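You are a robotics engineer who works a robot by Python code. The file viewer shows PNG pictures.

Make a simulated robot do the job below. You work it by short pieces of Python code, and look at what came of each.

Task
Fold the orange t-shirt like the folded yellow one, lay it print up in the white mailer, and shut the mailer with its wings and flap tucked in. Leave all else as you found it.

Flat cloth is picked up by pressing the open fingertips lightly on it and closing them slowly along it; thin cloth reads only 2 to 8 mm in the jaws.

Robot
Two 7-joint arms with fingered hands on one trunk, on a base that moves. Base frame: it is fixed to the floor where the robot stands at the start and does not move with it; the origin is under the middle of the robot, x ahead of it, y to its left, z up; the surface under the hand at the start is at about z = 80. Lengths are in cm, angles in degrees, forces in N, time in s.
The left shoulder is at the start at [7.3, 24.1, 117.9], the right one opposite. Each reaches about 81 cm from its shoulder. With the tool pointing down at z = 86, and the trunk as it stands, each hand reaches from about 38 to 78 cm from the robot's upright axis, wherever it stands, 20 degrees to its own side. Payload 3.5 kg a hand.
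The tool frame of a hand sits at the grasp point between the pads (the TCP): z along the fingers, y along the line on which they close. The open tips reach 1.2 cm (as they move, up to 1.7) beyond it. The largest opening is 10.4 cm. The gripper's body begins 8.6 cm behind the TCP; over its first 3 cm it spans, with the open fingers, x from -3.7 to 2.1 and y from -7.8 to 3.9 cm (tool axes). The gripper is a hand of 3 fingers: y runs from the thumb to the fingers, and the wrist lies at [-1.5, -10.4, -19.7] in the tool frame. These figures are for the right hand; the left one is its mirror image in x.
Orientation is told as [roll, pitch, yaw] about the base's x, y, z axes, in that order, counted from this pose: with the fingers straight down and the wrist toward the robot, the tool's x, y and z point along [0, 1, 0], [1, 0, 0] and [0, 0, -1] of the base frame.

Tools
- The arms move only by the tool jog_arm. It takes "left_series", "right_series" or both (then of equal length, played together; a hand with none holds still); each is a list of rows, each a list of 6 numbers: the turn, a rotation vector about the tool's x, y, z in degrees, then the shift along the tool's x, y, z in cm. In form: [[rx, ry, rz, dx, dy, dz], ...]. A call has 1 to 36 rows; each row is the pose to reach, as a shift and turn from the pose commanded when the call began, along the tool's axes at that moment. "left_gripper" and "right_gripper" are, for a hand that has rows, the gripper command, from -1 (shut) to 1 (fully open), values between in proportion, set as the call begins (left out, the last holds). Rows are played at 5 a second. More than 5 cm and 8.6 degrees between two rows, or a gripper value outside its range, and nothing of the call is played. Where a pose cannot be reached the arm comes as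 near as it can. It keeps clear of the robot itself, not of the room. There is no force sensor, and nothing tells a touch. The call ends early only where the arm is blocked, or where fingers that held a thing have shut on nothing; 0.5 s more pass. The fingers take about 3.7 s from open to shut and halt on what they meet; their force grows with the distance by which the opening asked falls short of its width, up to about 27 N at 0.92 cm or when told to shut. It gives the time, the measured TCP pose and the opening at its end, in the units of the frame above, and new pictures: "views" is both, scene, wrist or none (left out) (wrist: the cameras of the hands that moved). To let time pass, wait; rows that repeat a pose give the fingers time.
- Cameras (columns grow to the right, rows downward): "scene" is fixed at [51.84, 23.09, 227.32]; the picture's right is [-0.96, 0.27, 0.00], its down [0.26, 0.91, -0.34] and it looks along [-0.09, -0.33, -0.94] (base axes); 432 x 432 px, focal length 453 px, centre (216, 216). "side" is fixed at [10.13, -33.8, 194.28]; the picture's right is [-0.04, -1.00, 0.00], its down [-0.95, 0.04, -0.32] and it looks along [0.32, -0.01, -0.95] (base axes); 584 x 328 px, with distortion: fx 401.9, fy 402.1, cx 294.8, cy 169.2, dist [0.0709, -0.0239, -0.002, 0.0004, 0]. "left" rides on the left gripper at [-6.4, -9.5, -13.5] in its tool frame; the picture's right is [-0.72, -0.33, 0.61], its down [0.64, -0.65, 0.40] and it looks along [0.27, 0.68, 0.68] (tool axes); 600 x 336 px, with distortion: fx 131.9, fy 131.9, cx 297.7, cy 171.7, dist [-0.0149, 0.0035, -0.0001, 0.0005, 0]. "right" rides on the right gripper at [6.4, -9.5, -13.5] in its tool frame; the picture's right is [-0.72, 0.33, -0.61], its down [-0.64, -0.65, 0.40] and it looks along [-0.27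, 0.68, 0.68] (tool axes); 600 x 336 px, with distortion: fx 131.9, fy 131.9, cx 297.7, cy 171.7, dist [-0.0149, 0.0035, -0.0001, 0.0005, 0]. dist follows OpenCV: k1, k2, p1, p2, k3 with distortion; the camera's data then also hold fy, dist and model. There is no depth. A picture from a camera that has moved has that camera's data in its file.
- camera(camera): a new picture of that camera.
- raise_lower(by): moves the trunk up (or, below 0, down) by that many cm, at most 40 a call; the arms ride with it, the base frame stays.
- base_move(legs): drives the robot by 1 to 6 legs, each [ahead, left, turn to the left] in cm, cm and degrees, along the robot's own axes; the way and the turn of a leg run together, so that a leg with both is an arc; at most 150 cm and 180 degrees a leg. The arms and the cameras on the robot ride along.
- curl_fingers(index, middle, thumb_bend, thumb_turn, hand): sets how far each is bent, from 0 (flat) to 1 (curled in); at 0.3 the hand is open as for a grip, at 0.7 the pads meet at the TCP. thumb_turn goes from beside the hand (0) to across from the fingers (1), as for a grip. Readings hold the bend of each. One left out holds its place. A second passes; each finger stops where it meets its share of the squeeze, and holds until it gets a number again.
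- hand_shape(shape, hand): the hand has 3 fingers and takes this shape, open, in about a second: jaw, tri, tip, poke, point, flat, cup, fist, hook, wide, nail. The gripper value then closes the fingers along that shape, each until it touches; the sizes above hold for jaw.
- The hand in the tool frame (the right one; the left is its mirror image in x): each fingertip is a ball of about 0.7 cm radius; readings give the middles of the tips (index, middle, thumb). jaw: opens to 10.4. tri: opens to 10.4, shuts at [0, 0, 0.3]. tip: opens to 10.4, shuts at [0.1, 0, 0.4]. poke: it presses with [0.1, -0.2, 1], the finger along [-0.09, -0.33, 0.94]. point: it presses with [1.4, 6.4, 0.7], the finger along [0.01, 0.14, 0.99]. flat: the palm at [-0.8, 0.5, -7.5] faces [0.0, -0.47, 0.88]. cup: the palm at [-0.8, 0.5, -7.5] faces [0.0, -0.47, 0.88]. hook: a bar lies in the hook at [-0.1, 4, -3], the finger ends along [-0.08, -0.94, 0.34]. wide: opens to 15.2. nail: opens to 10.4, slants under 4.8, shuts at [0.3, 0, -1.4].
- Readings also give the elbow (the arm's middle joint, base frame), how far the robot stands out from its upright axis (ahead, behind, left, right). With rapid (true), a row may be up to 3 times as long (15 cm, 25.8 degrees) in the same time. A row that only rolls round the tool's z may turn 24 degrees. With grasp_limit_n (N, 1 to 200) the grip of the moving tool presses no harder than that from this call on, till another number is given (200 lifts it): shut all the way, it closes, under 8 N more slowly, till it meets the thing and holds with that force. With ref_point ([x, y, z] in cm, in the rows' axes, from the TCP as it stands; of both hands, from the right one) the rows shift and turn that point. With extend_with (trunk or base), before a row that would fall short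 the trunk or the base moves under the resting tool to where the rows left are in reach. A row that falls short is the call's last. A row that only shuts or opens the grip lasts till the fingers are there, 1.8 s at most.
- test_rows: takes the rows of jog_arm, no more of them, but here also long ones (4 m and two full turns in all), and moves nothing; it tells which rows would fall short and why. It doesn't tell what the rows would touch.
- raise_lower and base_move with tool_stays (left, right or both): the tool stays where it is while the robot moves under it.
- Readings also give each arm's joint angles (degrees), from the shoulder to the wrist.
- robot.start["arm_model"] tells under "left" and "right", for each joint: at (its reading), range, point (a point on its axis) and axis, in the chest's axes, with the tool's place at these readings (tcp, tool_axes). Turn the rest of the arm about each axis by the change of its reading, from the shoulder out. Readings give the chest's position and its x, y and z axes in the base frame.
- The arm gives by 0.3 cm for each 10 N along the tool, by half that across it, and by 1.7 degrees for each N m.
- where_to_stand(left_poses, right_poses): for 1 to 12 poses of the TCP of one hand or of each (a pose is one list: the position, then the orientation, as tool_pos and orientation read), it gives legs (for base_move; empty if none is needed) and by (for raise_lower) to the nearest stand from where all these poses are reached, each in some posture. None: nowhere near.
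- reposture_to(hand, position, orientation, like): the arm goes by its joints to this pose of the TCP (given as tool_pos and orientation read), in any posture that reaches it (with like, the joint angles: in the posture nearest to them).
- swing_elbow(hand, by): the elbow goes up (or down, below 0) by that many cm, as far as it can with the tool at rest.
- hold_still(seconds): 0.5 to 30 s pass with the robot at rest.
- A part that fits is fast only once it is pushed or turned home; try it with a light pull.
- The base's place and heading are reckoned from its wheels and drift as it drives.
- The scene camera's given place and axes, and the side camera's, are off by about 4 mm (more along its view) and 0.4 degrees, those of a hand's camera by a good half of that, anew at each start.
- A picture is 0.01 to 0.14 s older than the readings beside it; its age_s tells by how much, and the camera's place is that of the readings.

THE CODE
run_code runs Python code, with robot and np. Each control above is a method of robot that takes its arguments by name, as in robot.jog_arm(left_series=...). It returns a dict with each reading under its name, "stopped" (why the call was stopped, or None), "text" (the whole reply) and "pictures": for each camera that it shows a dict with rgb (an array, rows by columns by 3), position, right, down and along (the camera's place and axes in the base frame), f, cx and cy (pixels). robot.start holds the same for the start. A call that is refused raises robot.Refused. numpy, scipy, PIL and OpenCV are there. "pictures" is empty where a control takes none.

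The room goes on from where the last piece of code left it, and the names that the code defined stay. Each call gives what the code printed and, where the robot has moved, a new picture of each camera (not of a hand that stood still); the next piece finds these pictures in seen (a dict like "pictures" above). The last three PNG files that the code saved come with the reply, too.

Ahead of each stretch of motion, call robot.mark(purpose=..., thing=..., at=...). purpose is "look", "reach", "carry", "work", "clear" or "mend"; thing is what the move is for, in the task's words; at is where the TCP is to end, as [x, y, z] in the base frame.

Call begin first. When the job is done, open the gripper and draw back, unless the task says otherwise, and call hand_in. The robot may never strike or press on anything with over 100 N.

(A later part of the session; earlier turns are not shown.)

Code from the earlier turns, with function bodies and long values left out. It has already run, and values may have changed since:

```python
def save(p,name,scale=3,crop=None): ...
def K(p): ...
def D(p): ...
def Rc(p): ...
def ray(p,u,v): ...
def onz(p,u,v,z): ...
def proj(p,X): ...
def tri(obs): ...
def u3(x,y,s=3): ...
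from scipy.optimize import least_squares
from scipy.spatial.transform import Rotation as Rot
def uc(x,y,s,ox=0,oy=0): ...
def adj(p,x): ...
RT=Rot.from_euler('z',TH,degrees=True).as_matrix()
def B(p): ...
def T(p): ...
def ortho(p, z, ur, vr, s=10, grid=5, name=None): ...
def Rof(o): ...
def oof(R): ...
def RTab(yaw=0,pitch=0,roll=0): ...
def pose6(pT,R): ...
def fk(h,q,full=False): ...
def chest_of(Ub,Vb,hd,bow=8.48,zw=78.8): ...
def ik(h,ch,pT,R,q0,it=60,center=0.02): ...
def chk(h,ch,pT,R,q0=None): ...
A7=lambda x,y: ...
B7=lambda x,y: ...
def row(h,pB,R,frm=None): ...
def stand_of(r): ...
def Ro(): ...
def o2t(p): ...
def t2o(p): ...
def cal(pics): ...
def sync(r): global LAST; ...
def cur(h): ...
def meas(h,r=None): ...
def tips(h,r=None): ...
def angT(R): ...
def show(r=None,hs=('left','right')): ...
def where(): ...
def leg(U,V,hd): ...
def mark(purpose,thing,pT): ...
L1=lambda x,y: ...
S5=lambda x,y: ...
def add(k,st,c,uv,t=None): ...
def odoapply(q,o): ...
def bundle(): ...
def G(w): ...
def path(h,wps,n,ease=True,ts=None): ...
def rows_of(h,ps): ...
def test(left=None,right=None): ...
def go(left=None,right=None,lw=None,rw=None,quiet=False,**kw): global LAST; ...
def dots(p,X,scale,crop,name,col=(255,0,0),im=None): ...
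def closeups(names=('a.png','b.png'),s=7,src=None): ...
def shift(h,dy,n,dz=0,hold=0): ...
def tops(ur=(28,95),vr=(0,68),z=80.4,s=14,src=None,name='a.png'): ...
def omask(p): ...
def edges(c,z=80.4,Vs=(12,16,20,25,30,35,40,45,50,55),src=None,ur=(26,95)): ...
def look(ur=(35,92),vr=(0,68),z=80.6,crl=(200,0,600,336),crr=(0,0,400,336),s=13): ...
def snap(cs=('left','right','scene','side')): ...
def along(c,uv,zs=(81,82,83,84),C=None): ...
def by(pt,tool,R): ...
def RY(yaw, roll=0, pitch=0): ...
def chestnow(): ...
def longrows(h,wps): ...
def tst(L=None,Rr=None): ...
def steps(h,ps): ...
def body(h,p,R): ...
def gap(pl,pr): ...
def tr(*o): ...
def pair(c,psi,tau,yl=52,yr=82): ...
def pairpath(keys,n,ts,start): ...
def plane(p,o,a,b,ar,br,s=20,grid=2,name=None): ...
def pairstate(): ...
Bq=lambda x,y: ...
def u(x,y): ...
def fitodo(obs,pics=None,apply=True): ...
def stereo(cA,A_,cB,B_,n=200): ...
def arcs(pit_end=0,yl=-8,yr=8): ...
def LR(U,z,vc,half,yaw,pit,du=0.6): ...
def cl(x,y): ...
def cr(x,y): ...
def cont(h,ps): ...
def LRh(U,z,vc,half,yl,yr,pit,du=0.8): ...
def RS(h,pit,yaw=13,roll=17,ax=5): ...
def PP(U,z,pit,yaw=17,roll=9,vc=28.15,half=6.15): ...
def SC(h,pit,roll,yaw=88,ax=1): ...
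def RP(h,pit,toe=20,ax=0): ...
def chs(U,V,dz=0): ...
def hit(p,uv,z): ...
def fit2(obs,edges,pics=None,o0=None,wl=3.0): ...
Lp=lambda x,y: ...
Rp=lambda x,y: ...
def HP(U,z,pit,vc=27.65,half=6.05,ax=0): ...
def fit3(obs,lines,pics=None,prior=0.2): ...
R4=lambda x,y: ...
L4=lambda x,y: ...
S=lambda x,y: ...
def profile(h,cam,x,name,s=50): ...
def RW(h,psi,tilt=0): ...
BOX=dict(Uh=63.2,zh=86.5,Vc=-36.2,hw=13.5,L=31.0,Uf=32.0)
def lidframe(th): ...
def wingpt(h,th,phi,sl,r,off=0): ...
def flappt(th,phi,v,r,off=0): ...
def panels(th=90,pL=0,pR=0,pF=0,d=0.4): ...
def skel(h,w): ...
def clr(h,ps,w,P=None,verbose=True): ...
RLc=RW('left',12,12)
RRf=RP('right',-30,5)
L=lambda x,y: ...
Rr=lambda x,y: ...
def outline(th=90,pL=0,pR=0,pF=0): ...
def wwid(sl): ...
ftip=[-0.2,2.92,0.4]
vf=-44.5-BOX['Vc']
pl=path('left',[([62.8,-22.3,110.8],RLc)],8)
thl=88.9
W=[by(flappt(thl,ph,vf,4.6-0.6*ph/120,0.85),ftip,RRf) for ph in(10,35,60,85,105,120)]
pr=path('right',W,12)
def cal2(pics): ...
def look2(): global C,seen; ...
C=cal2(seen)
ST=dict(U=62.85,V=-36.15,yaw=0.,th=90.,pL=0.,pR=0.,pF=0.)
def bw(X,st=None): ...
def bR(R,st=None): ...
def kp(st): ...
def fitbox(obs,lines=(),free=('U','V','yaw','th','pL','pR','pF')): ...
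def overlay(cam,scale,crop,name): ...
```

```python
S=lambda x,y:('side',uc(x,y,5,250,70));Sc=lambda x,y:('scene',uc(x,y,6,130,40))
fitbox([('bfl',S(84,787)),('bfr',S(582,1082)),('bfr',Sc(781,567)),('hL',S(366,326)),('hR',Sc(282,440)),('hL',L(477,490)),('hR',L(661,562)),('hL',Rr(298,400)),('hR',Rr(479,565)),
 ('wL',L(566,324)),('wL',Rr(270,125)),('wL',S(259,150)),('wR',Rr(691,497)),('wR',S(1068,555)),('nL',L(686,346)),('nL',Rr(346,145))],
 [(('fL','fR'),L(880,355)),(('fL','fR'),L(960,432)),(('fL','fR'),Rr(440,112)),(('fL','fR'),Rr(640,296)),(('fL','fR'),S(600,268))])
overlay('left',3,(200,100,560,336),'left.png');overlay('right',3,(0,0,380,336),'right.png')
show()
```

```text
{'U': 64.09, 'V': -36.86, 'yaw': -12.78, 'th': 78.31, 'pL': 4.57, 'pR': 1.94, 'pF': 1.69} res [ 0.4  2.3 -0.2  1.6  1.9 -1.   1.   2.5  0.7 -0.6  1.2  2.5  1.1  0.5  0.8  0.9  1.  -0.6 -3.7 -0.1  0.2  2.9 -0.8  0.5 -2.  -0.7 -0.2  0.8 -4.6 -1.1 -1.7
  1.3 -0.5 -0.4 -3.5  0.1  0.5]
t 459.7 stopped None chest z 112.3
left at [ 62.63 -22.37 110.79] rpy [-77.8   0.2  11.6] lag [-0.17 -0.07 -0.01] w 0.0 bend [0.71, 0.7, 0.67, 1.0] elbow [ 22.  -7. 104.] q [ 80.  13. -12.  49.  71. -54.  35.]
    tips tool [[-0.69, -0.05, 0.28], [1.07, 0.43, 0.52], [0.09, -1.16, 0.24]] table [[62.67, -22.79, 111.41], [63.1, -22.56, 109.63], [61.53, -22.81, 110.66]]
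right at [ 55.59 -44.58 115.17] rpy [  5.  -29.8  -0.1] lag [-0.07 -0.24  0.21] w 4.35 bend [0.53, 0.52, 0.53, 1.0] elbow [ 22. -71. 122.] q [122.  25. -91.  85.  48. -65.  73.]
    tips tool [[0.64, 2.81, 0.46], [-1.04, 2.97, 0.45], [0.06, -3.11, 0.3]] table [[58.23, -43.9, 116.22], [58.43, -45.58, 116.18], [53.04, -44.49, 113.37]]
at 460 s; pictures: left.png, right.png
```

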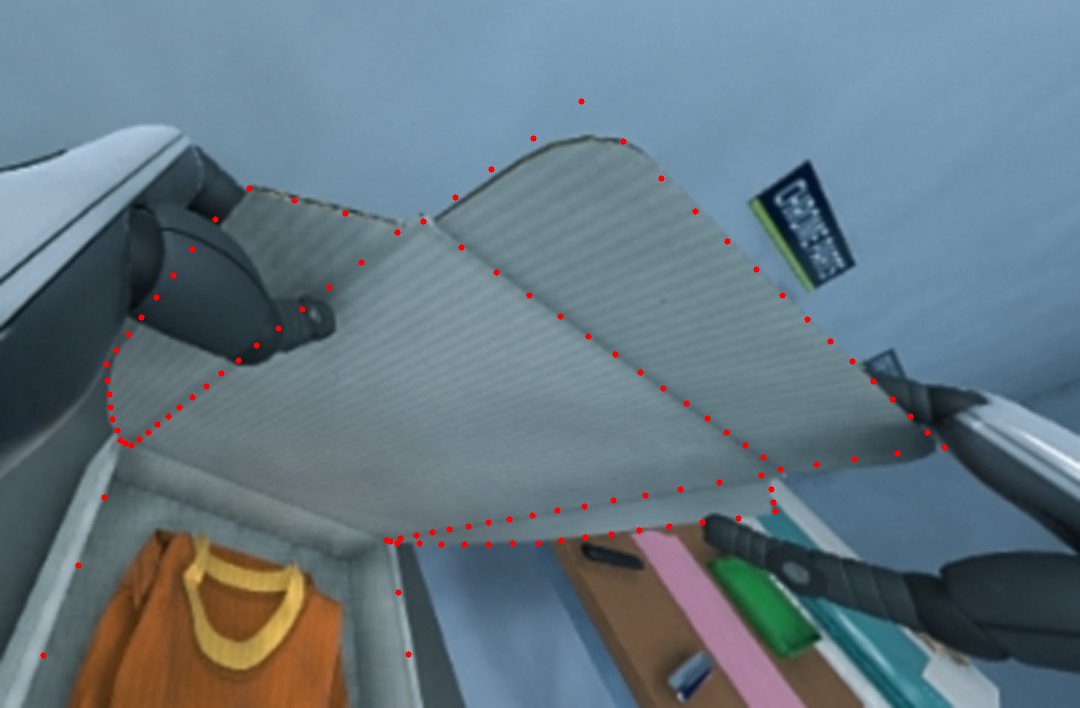

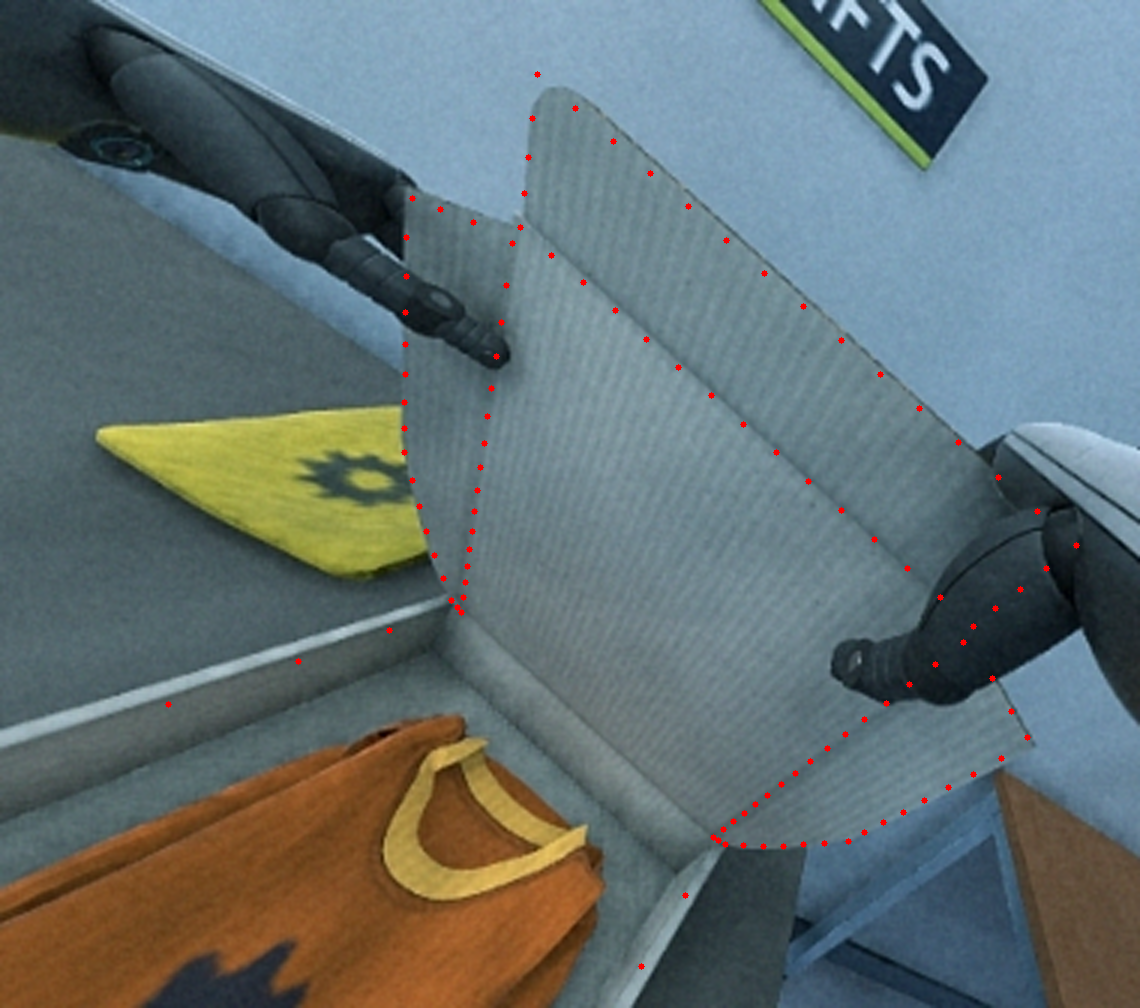

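```python
ST.update(dz=0.,pitch=0.,roll=0.)
def bM(st): return Rot.from_euler('xyz',[st['roll'],st['pitch'],st['yaw']],degrees=True).as_matrix()
def bw(X,st=None):
    st=st or ST;O=np.array([BOX['Uh'],BOX['Vc'],80.])
    return (np.array(X,float)-O)@bM(st).T+np.array([st['U'],st['V'],80+st['dz']])
def bR(R,st=None): return RT@bM(st or ST)@RT.T@R
OBS=[('bfl',S(84,787)),('bfr',S(582,1082)),('bfr',Sc(781,567)),('hL',S(366,326)),('hR',Sc(282,440)),('hL',L(477,490)),('hR',L(661,562)),('hL',Rr(298,400)),('hR',Rr(479,565)),
 ('wL',L(566,324)),('wL',Rr(270,125)),('wL',S(259,150)),('wR',Rr(691,497)),('wR',S(1068,555)),('nL',L(686,346)),('nL',Rr(346,145))]
LIN=[(('fL','fR'),L(880,355)),(('fL','fR'),L(960,432)),(('fL','fR'),Rr(440,112)),(('fL','fR'),Rr(640,296)),(('fL','fR'),S(600,268)),(('bfl','hL'),Rr(0,486))]
fitbox(OBS,LIN,free=('U','V','yaw','th','pL','pR','pF','dz','pitch','roll'))
print('wL',tr(L(566,324),Rr(270,125)),'nL',tr(L(686,346),Rr(346,145)),'hL',tr(L(477,490),Rr(298,400)),'hR',tr(L(661,562),Rr(479,565)),'bfr',tr(S(582,1082),Sc(781,567)))
def panelsW(st=None): 
    st=st or ST;return {k:bw(v,st) for k,v in panels(st['th'],st['pL'],st['pR'],st['pF']).items()}
clr('right',[cur('right')],4.35,panelsW())
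for r_ in(0,4,5.6):
    X=bw(flappt(ST['th'],ST['pF'],-8,r_));p,R=cur('right');print(r_,X.round(2),(R.T@B(X-p)).round(2))
```

```text
{'U': 64.22, 'V': -36.47, 'yaw': -12.83, 'th': 76.8, 'pL': 5.81, 'pR': -2.82, 'pF': -0.9, 'dz': 0.1, 'pitch': 0.93, 'roll': 1.12} res [-0.5  0.6 -0.9  0.4  1.5 -0.8  0.5  1.1  0.2  0.2  1.   0.7 -0.1 -0.   1.2 -1.2  0.1 -1.5  0.2 -0.5 -0.1  0.5 -0.3  1.  -2.3 -0.1  1.   0.6 -0.  -0.9 -0.6
  0.   1.9 -0.2 -1.4 -0.6  0.9 -0.2]
wL (array([ 61.99, -16.93, 114.52]), [0.05, 0.05]) nL (array([ 60.76, -22.48, 117.04]), [0.06, 0.06]) hL (array([ 67.54, -22.22,  86.47]), [0.17, 0.17]) hR (array([ 60.79, -50.99,  86.25]), [0.1, 0.1]) bfr (array([ 30.62, -44.54,  85.49]), [0.07, 0.07])
right ['-0.5 in/flap']
0 [ 55.96 -43.53 116.63] [ 0.92  1.1  -1.22]
4 [ 55.18 -43.43 120.55] [ 1.35  2.38 -4.98]
5.6 [ 54.86 -43.39 122.12] [ 1.52  2.9  -6.49]
at 460 s; pictures: none, as the robot has not moved
```

```python
mark('mend','mailer',[62.2,-44.3,121.5])
PIN=[0,-0.3,0.35]
Rp_=bR(RP('right',-32,0),dict(ST,roll=0,pitch=0))
Xp=bw(flappt(ST['th'],0,-8.3,3.9));print(Xp)
pr=path('right',[by(Xp,PIN,Rp_)],7);print(steps('right',pr));clr('right',pr,4.0,panelsW())
if test(None,pr):
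    r=go(None,pr,rw=3.6)
    look2()
    overlay('left',3,(200,100,560,336),'left.png');overlay('right',3,(0,0,380,336),'right.png')
```

```text
[ 55.07 -43.71 120.43]
(np.float64(1.06), np.float64(2.87))
right ['-0.2 in/flap', '0.4 in/flap', '0.9 in/flap', '1.6 in/flap', '1.7 th/flap', '1.6 th/flap', '1.5 th/flap']
['every row is in reach']
t 462.2 stopped None chest z 112.52
right at [ 55.21 -43.81 120.9 ] rpy [ -0.1 -31.8 -12.8] lag [ 0.07 -0.09  0.01] w 3.48 bend [0.56, 0.56, 0.57, 1.0] elbow [ 22. -64. 126.] q [129.  12. -93.  72.  48. -81.  75.]
    tips tool [[0.61, 2.57, 0.37], [-1.04, 2.46, 0.46], [-0.01, -2.62, 0.28]] table [[57.67, -43.74, 121.94], [57.25, -45.34, 121.81], [53.18, -43.36, 119.28]]
at 463 s; pictures: scene, right, side, left.png, right.png
```

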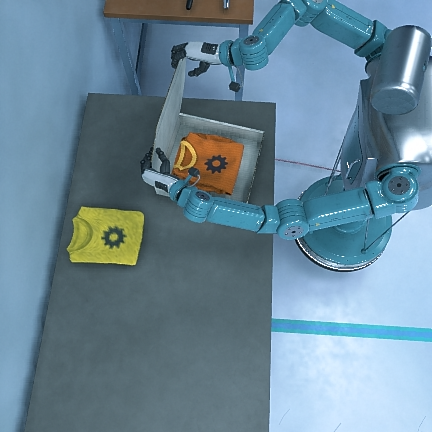

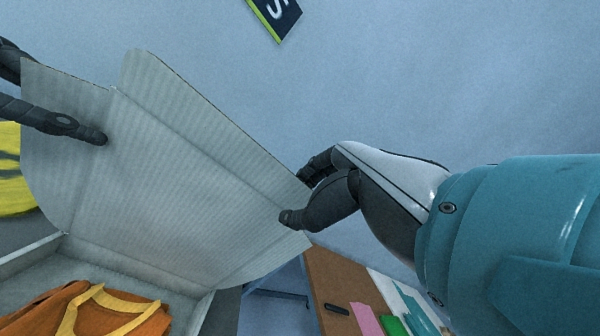

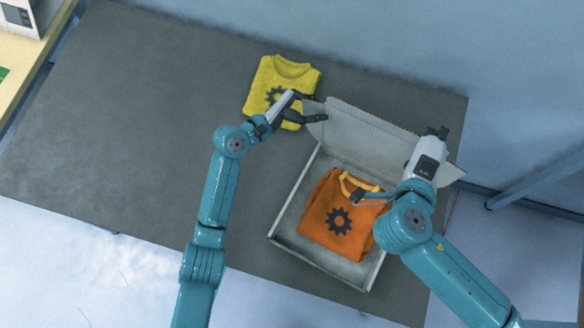

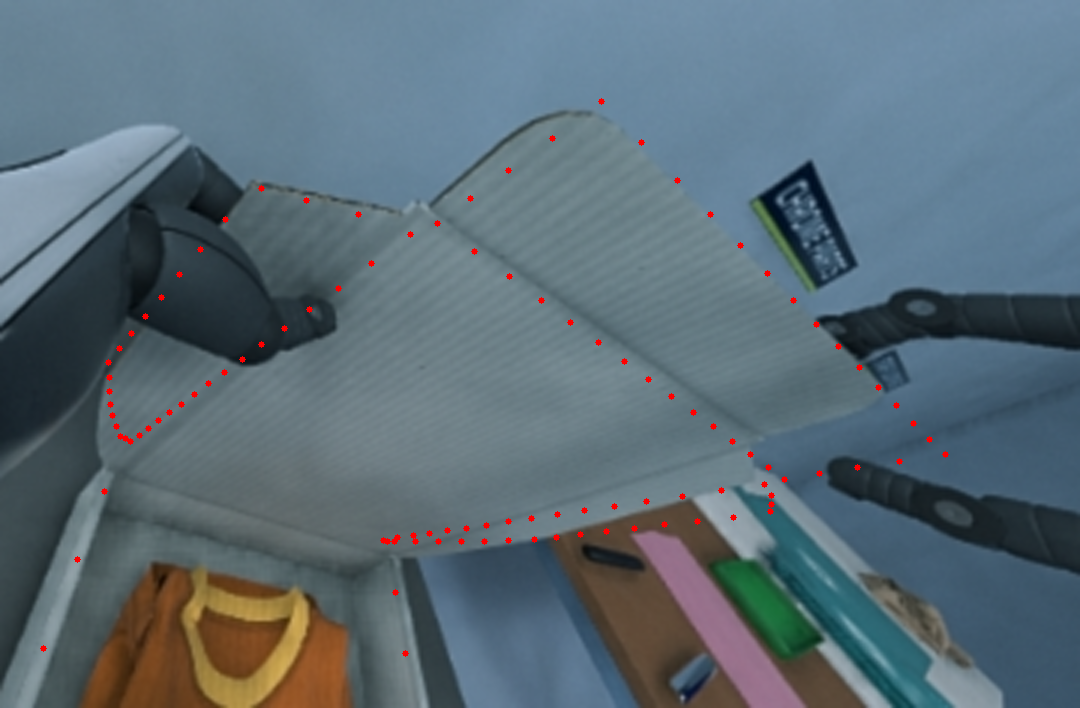

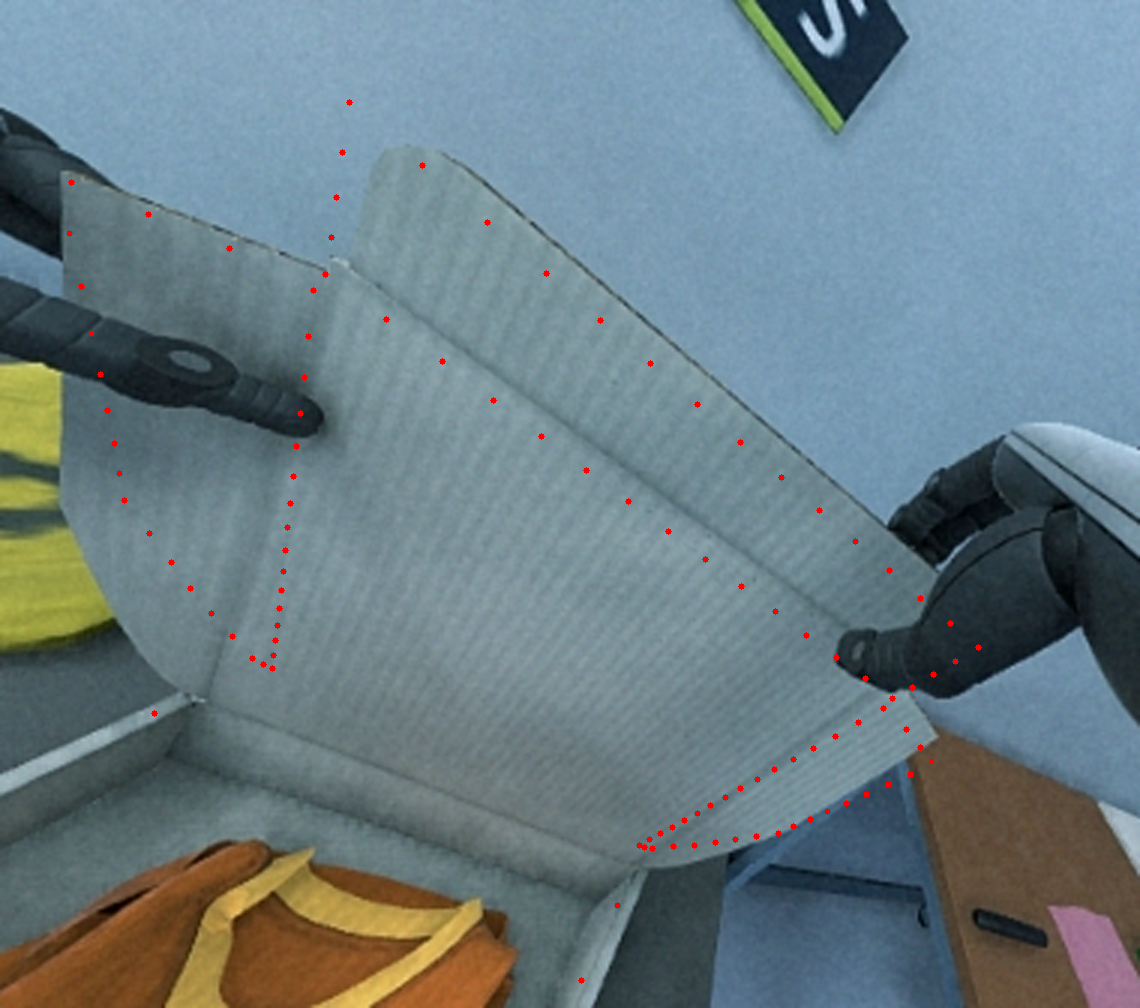

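```python
look2();show()
save(seen['left'],'left.png',2,None);save(seen['right'],'right.png',2,None);save(seen['side'],'side.png',5,(250,70,490,310))
```

```text
t 462.2 stopped None chest z 112.52
left at [ 62.68 -22.36 110.8 ] rpy [-77.7   0.2  11.7] lag [-0.12 -0.06  0.  ] w 0.0 bend [0.7, 0.71, 0.67, 1.0] elbow [ 22.  -7. 104.] q [ 80.  13. -12.  49.  71. -54.  35.]
    tips tool [[-0.49, 0.14, 0.37], [1.12, 0.35, 0.42], [0.02, -1.22, 0.33]] table [[62.91, -22.79, 111.2], [63.05, -22.46, 109.62], [61.55, -22.92, 110.71]]
right at [ 55.21 -43.81 120.9 ] rpy [ -0.1 -31.8 -12.8] lag [ 0.07 -0.09  0.01] w 3.48 bend [0.56, 0.56, 0.57, 1.0] elbow [ 22. -64. 126.] q [129.  12. -93.  72.  48. -81.  75.]
    tips tool [[0.61, 2.57, 0.37], [-1.04, 2.46, 0.46], [-0.01, -2.62, 0.28]] table [[57.67, -43.74, 121.94], [57.25, -45.34, 121.81], [53.18, -43.36, 119.28]]
at 463 s; pictures: left.png, right.png, side.png
```

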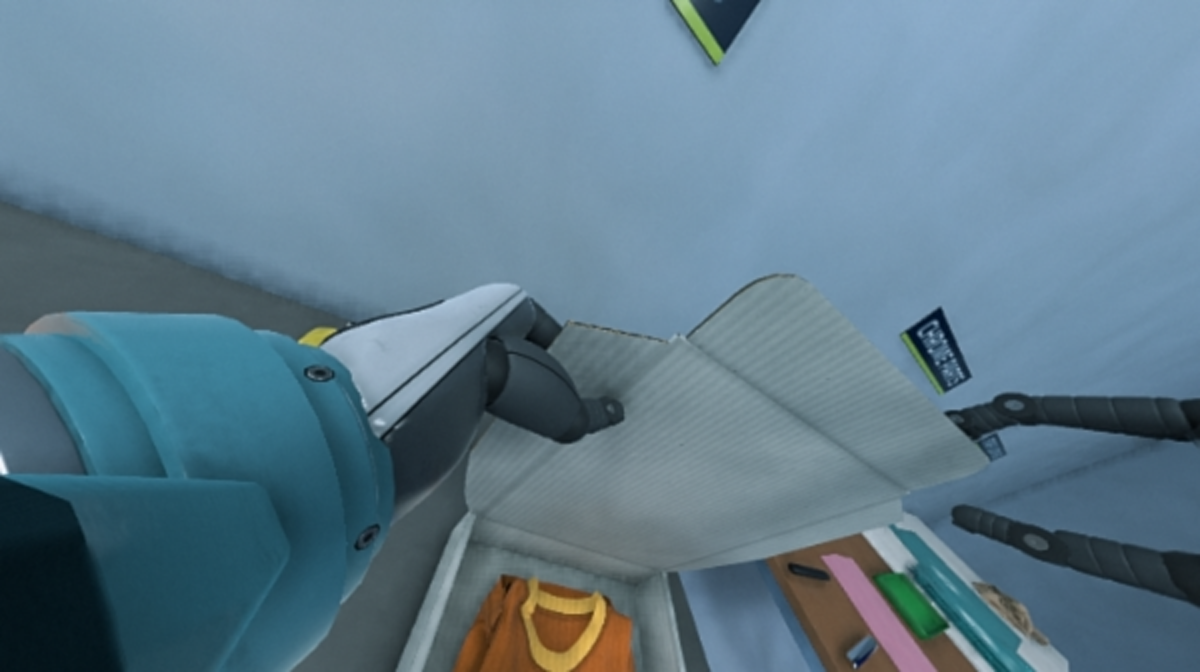

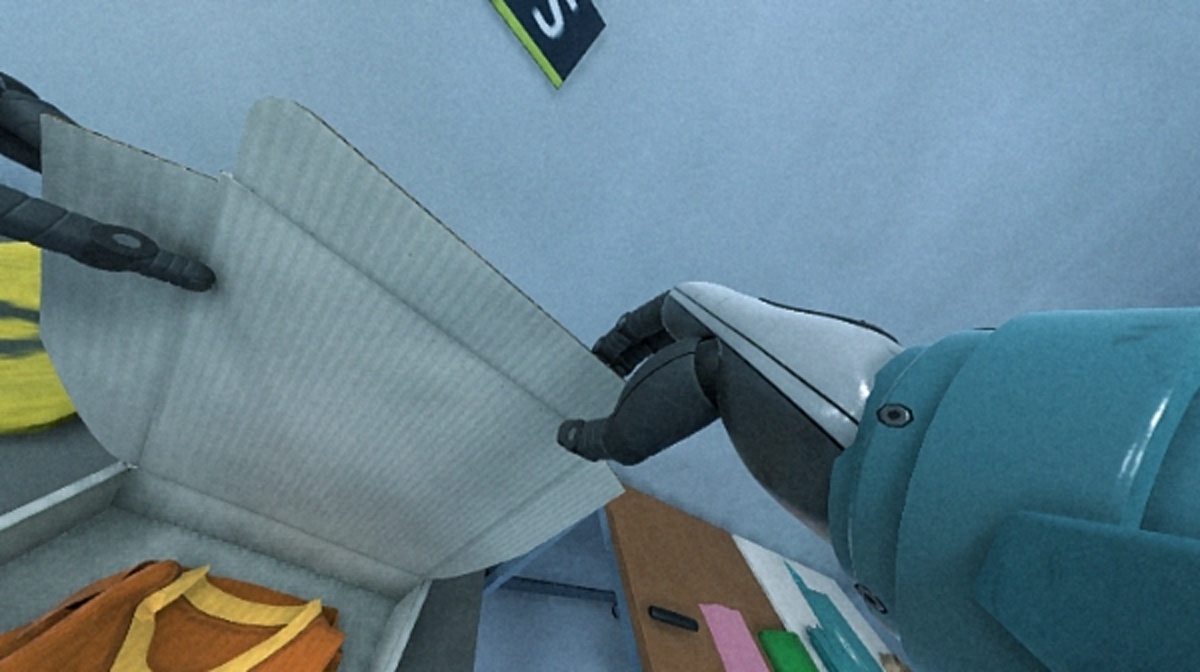

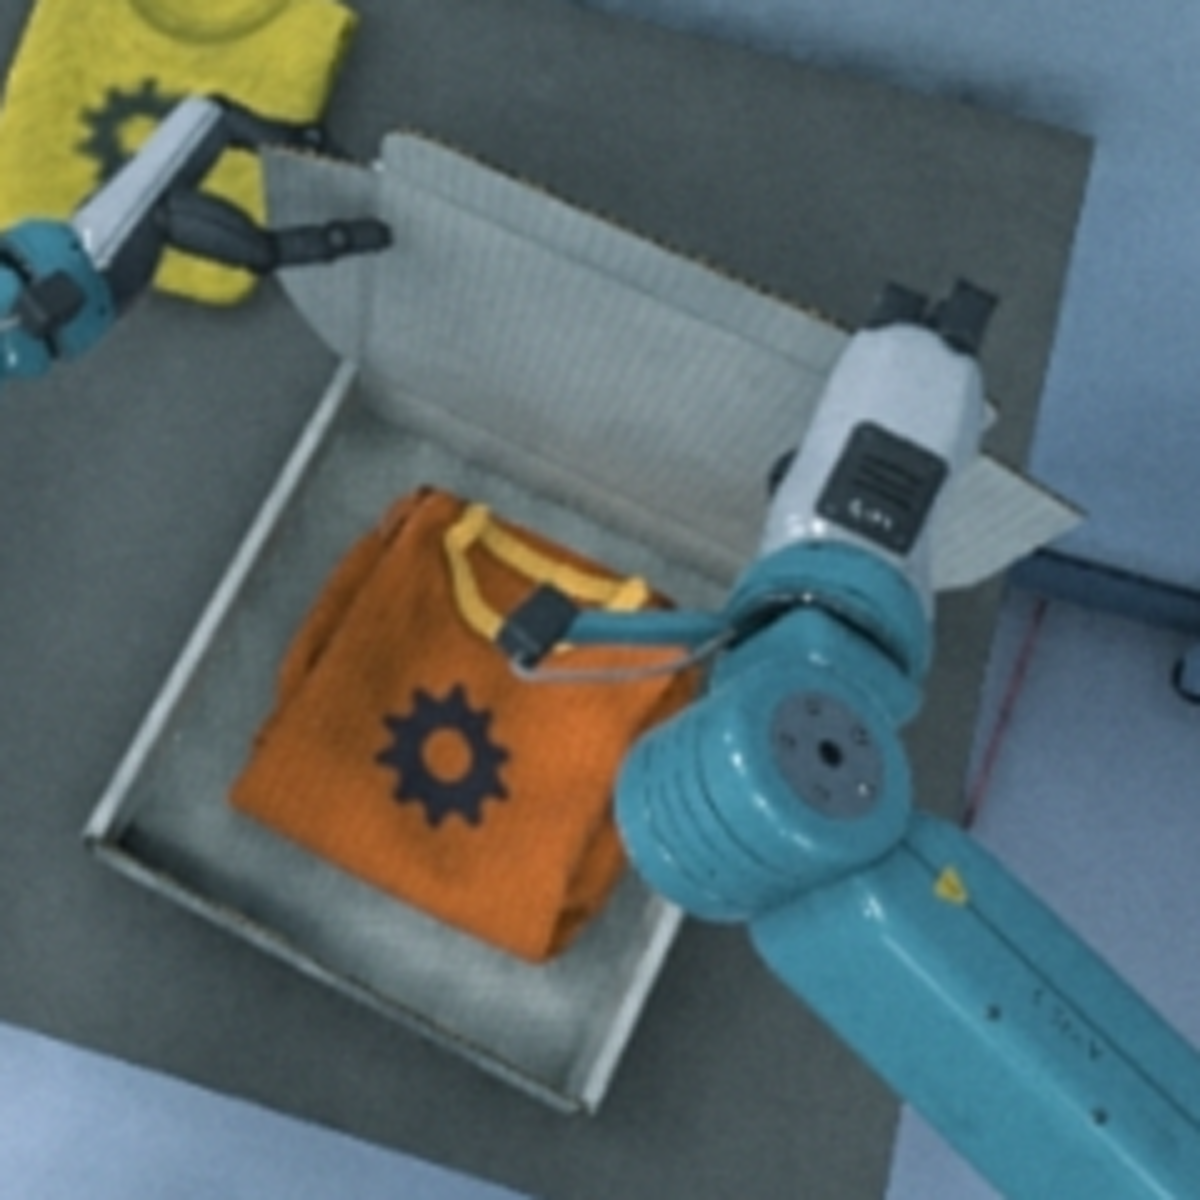

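```python
OBS=[('bfl',S(83,838)),('bfr',S(594,1112)),('hL',S(350,362)),('hL',L(470,513)),('hR',L(667,572)),('hL',Rr(125,462)),('hR',Rr(427,580)),
 ('wL',L(568,321)),('wL',Rr(40,115)),('wL',S(260,148)),('wR',Rr(626,491)),('wR',S(1088,515)),('nL',L(679,336)),('nL',Rr(224,173)),('nL',S(377,163))]
LIN=[(('fL','fR'),L(860,333)),(('fL','fR'),L(920,393)),(('fL','fR'),Rr(380,170)),(('fL','fR'),Rr(560,324)),(('fL','fR'),S(650,240)),(('bfl','hL'),Rr(0,516))]
fitbox(OBS,LIN,free=('U','V','yaw','th','pL','pR','pF','dz','pitch','roll'))
clr('right',[cur('right')],3.5,panelsW())
for r_ in(0,3.9,5.6):
    X=bw(flappt(ST['th'],ST['pF'],-8.3,r_));p,R=cur('right');print(r_,X.round(2),(R.T@B(X-p)).round(2))
overlay('right',3,(0,0,380,336),'right.png')
```

```text
code192:28: RuntimeWarning: invalid value encountered in divide
  q=proj(C[c],B(K_[a]+np.linspace(-.1,1.1,60)[:,None]*(K_[b]-K_[a])));i=min(np.argmin(np.linalg.norm(q-uv,axis=1)),58);t=q[i+1]-q[i];t/=np.linalg.norm(t)
{'U': 62.2, 'V': -36.21, 'yaw': -10.67, 'th': 80.12, 'pL': 6.17, 'pR': -1.31, 'pF': -4.75, 'dz': -0.02, 'pitch': 3.19, 'roll': 0.31} res [-0.9 -0.4  0.1  0.9  0.1  0.9  0.4  0.4 -1.6  0.3  0.3 -0.1  0.6 -0.6 -1.2 -0.9 -0.  -0.4 -0.6  0.2 -1.6 -0.6  0.2  1.2  1.6 -0.8  0.2  0.8 -0.2  1.   0.4
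  0.  -0.7 -1.   2.  -0.7]
right ['-0.8 mi/flap']
0 [ 57.43 -43.96 117.12] [ 0.28 -0.06  4.41]
3.9 [ 57.3  -43.96 121.01] [0.25 1.9  1.04]
5.6 [ 57.24 -43.96 122.71] [ 0.24  2.75 -0.43]
at 463 s; pictures: right.png
```

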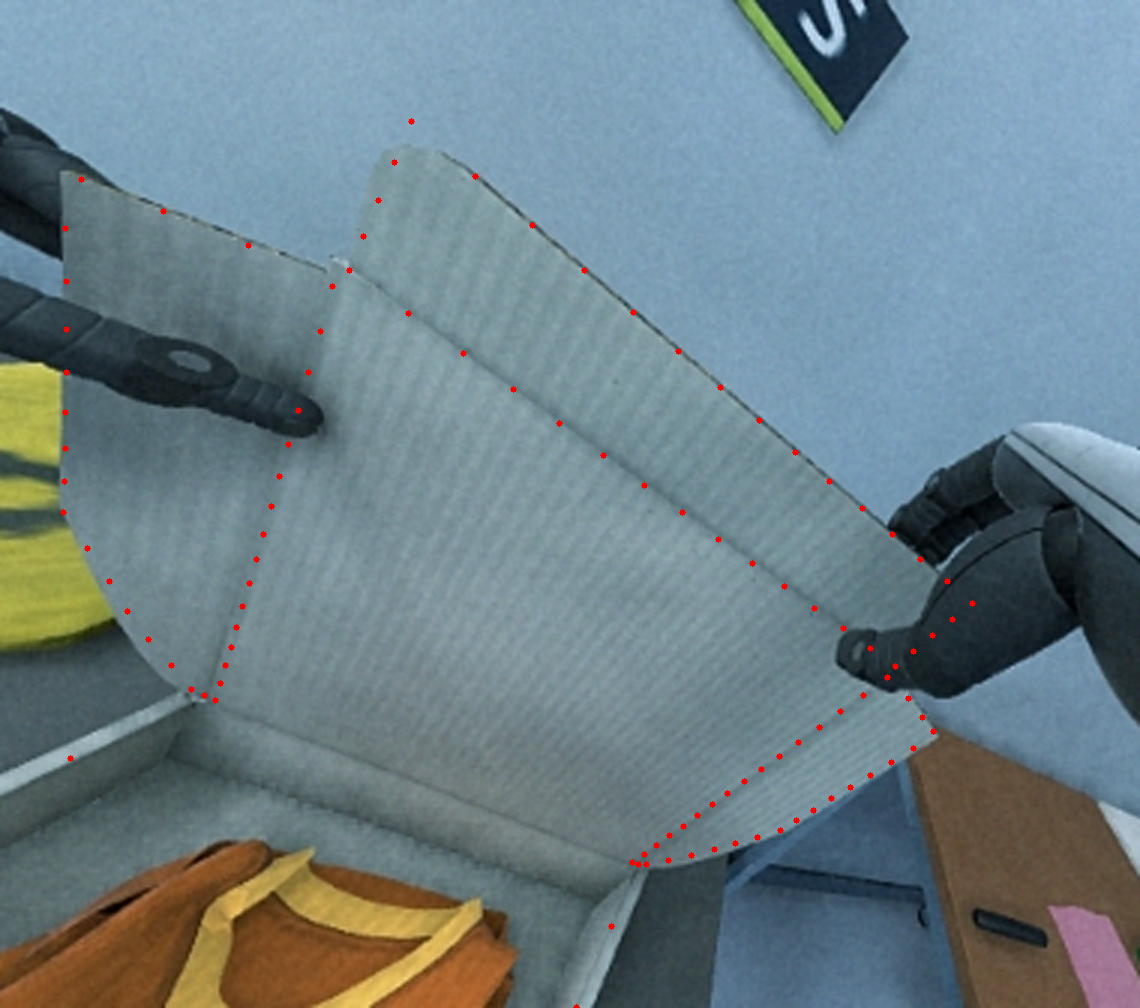

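```python
save(seen['scene'],'scene.png',6,(130,40,290,220))
save(seen['left'],'left.png',6,(170,230,370,336));save(seen['right'],'right.png',5,(0,200,260,336))
```

```text
at 463 s; pictures: scene.png, left.png, right.png
```

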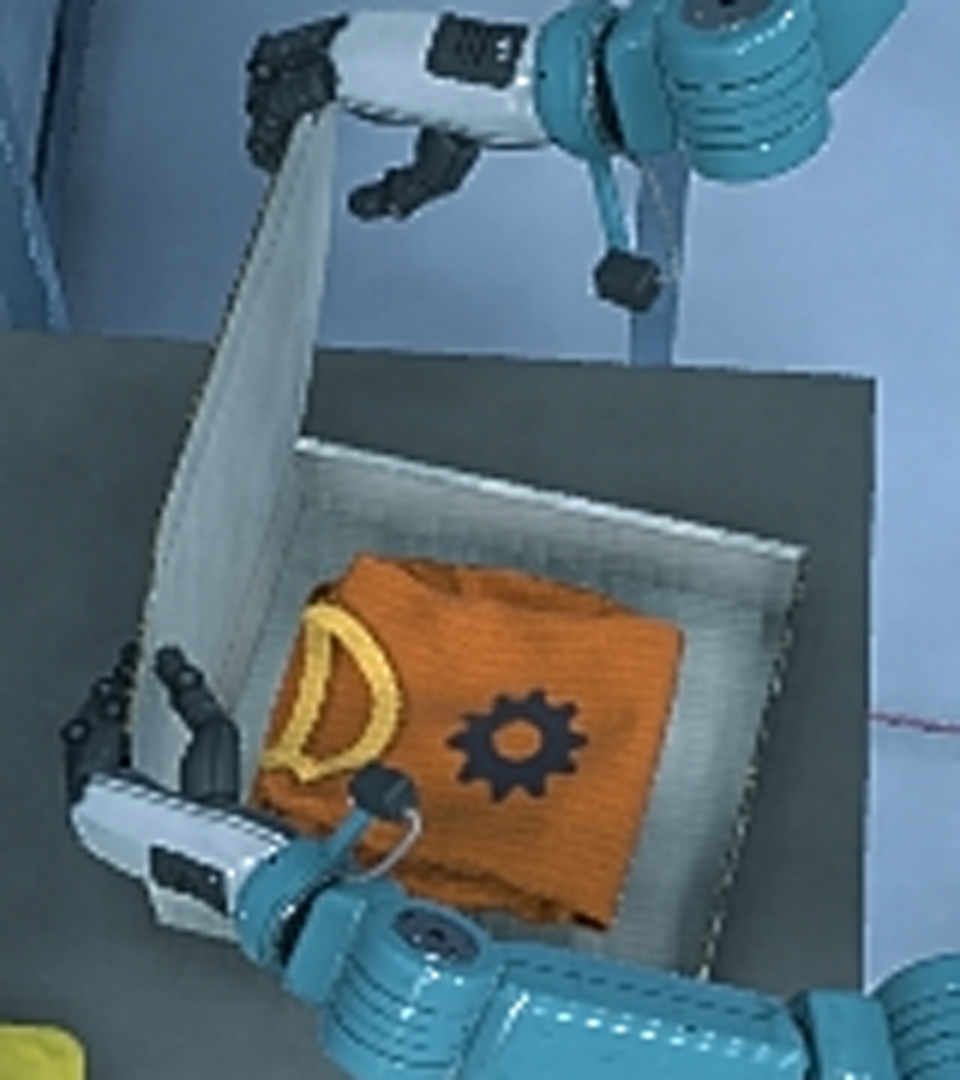

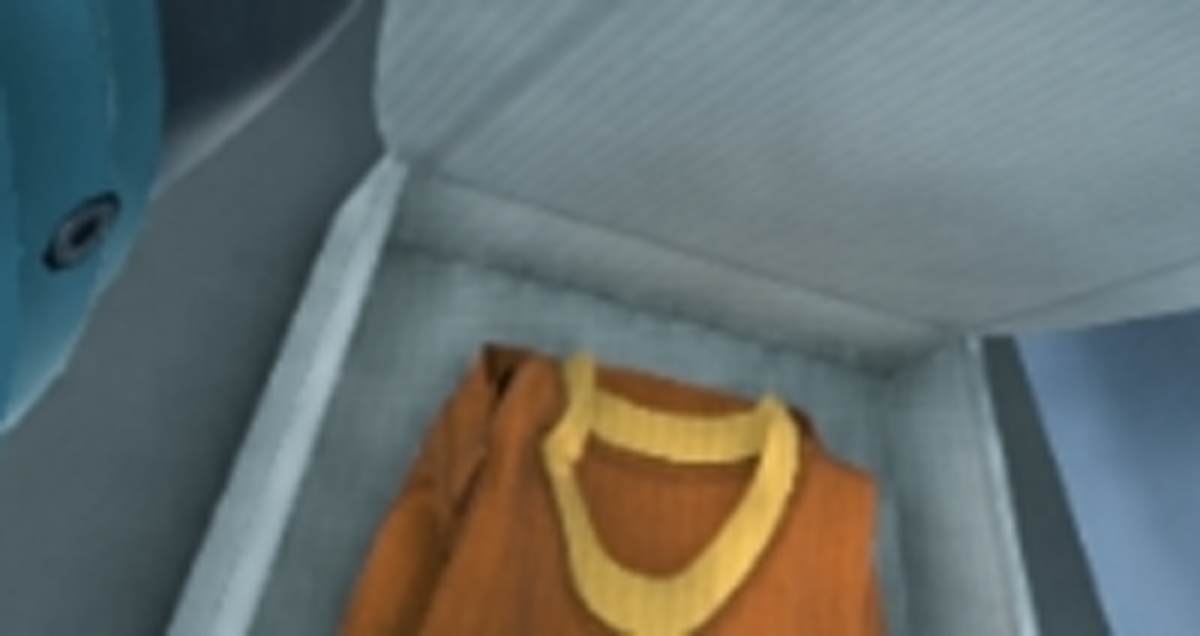

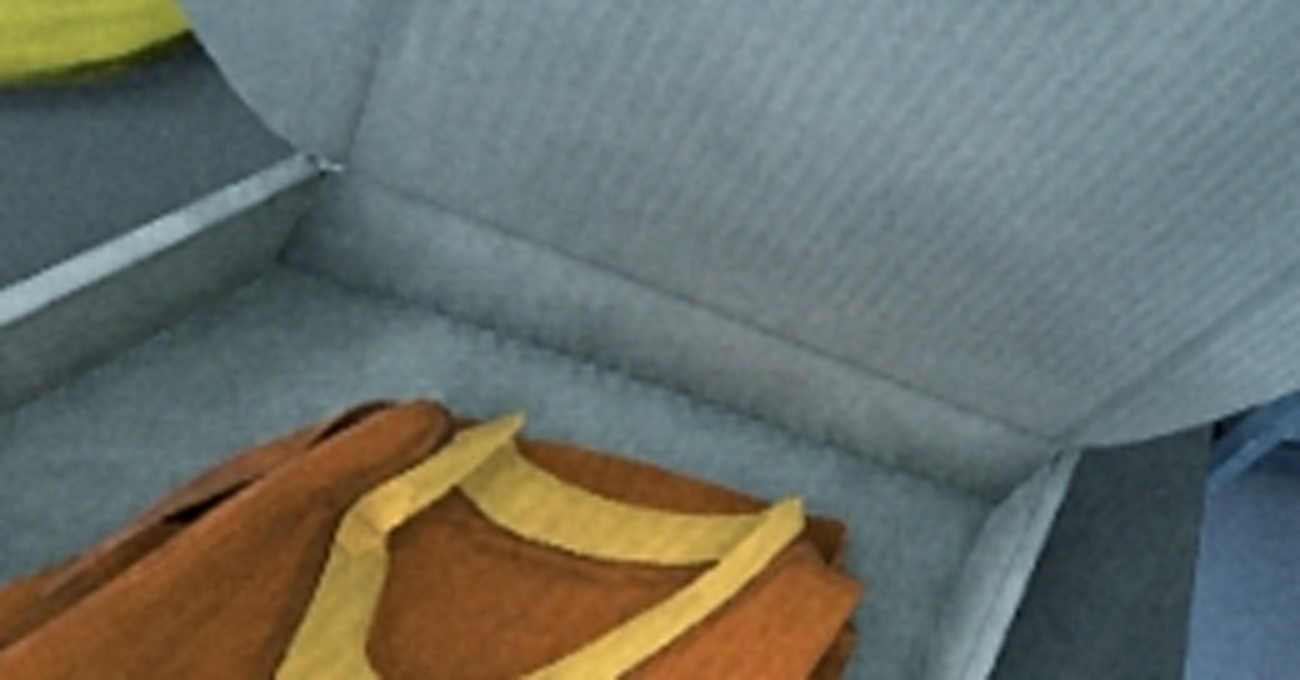

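```python
print('bfr',tr(S(594,1112),Sc(806,549)))
ST.update(pitch=0,roll=0,dz=0)
fitbox(OBS+[('bfr',Sc(806,549)),('hR',Sc(299,442))],LIN[:-1],free=('U','V','yaw','th','pL','pR','pF'))
print('wL',tr(L(568,321),Rr(40,115)),'nL',tr(L(679,336),Rr(224,173)),'hL',tr(L(470,513),Rr(125,462)),'hR',tr(L(667,572),Rr(427,580)),'wR',tr(L(903,521),Rr(626,491)))
print({k:v.round(2) for k,v in kp(ST).items()})
for r_ in(0,3.9,5.6):
    X=bw(flappt(ST['th'],ST['pF'],-8.3,r_));p,R=cur('right');print(r_,X.round(2),(R.T@B(X-p)).round(2))
```

```text
bfr (array([ 29.27, -45.33,  86.38]), [0.04, 0.04])
{'U': 62.59, 'V': -36.41, 'yaw': -10.59, 'th': 83.36, 'pL': 6.26, 'pR': 0.66, 'pF': -4.01, 'dz': 0.0, 'pitch': 0.0, 'roll': 0.0} res [-0.   1.  -0.5  1.3  0.3  1.   0.7  0.5 -1.3 -0.   1.   0.2  1.3 -1.  -2.  -0.8 -0.1 -0.1 -0.7  0.1 -1.3 -0.7 -0.   1.2  0.7 -1.2  0.1  0.7 -0.3  0.7  1.2
  0.1  0.4 -0.   0.3  0.4 -0.8 -0.6  2.2]
wL (array([ 62.12, -16.96, 114.64]), [0.0, 0.0]) nL (array([ 61.56, -22.31, 117.15]), [0.1, 0.1]) hL (array([ 65.13, -21.92,  86.57]), [0.04, 0.04]) hR (array([ 59.29, -50.19,  87.47]), [0.17, 0.17]) wR (array([ 55.83, -55.22, 114.51]), [0.0, 0.0])
{'bfl': array([ 34.37, -15.97,  86.5 ]), 'bfr': array([ 28.89, -45.26,  86.5 ]), 'hL': array([ 65.02, -22.06,  86.7 ]), 'hR': array([ 59.67, -50.67,  86.7 ]), 'wL': array([ 62.3 , -16.81, 114.54]), 'wR': array([ 55.77, -54.72, 114.6 ]), 'nL': array([ 61.58, -22.33, 117.19]), 'nR': array([ 56.56, -49.17, 117.19]), 'fL': array([ 60.93, -24.4 , 122.79]), 'fR': array([ 56.71, -47.01, 122.79]), 'wL2': array([ 64.05, -17.13,  99.29]), 'wR2': array([ 57.51, -55.04,  99.36])}
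0 [ 57.55 -43.91 117.19] [0.35 0.07 4.4 ]
3.9 [ 57.37 -43.88 121.09] [0.35 1.98 1.  ]
5.6 [ 57.29 -43.86 122.79] [ 0.34  2.81 -0.48]
at 463 s; pictures: none, as the robot has not moved
```

```python
Rp_=bR(RP('right',-26,0))
Xp=bw(flappt(ST['th'],-3,-8.3,3.7));print(Xp)
pr=path('right',[by(Xp,PIN,Rp_)],6);pr+=[pr[-1]]*2
r=go(None,pr,rw=0,grasp_limit_n=15)
look2()
save(seen['left'],'left.png',2,None);save(seen['right'],'right.png',2,None);save(seen['side'],'side.png',5,(250,70,490,310))
```

```text
[ 57.32 -43.87 120.88]
t 464.7 stopped None chest z 112.52
right at [ 57.46 -43.99 121.36] rpy [  0.1 -26.2 -10.8] lag [ 0.03 -0.11  0.03] w 1.05 bend [0.61, 0.59, 0.73, 1.0] elbow [ 22. -62. 126.] q [128.   8. -90.  58.  54. -77.  64.]
    tips tool [[0.62, 1.91, 0.39], [-1.21, 2.15, 0.34], [0.02, -0.4, 0.35]] table [[59.43, -43.74, 121.85], [59.28, -45.57, 122.0], [57.26, -43.93, 120.87]]
at 465 s; pictures: scene, right, side, left.png, right.png, side.png
```

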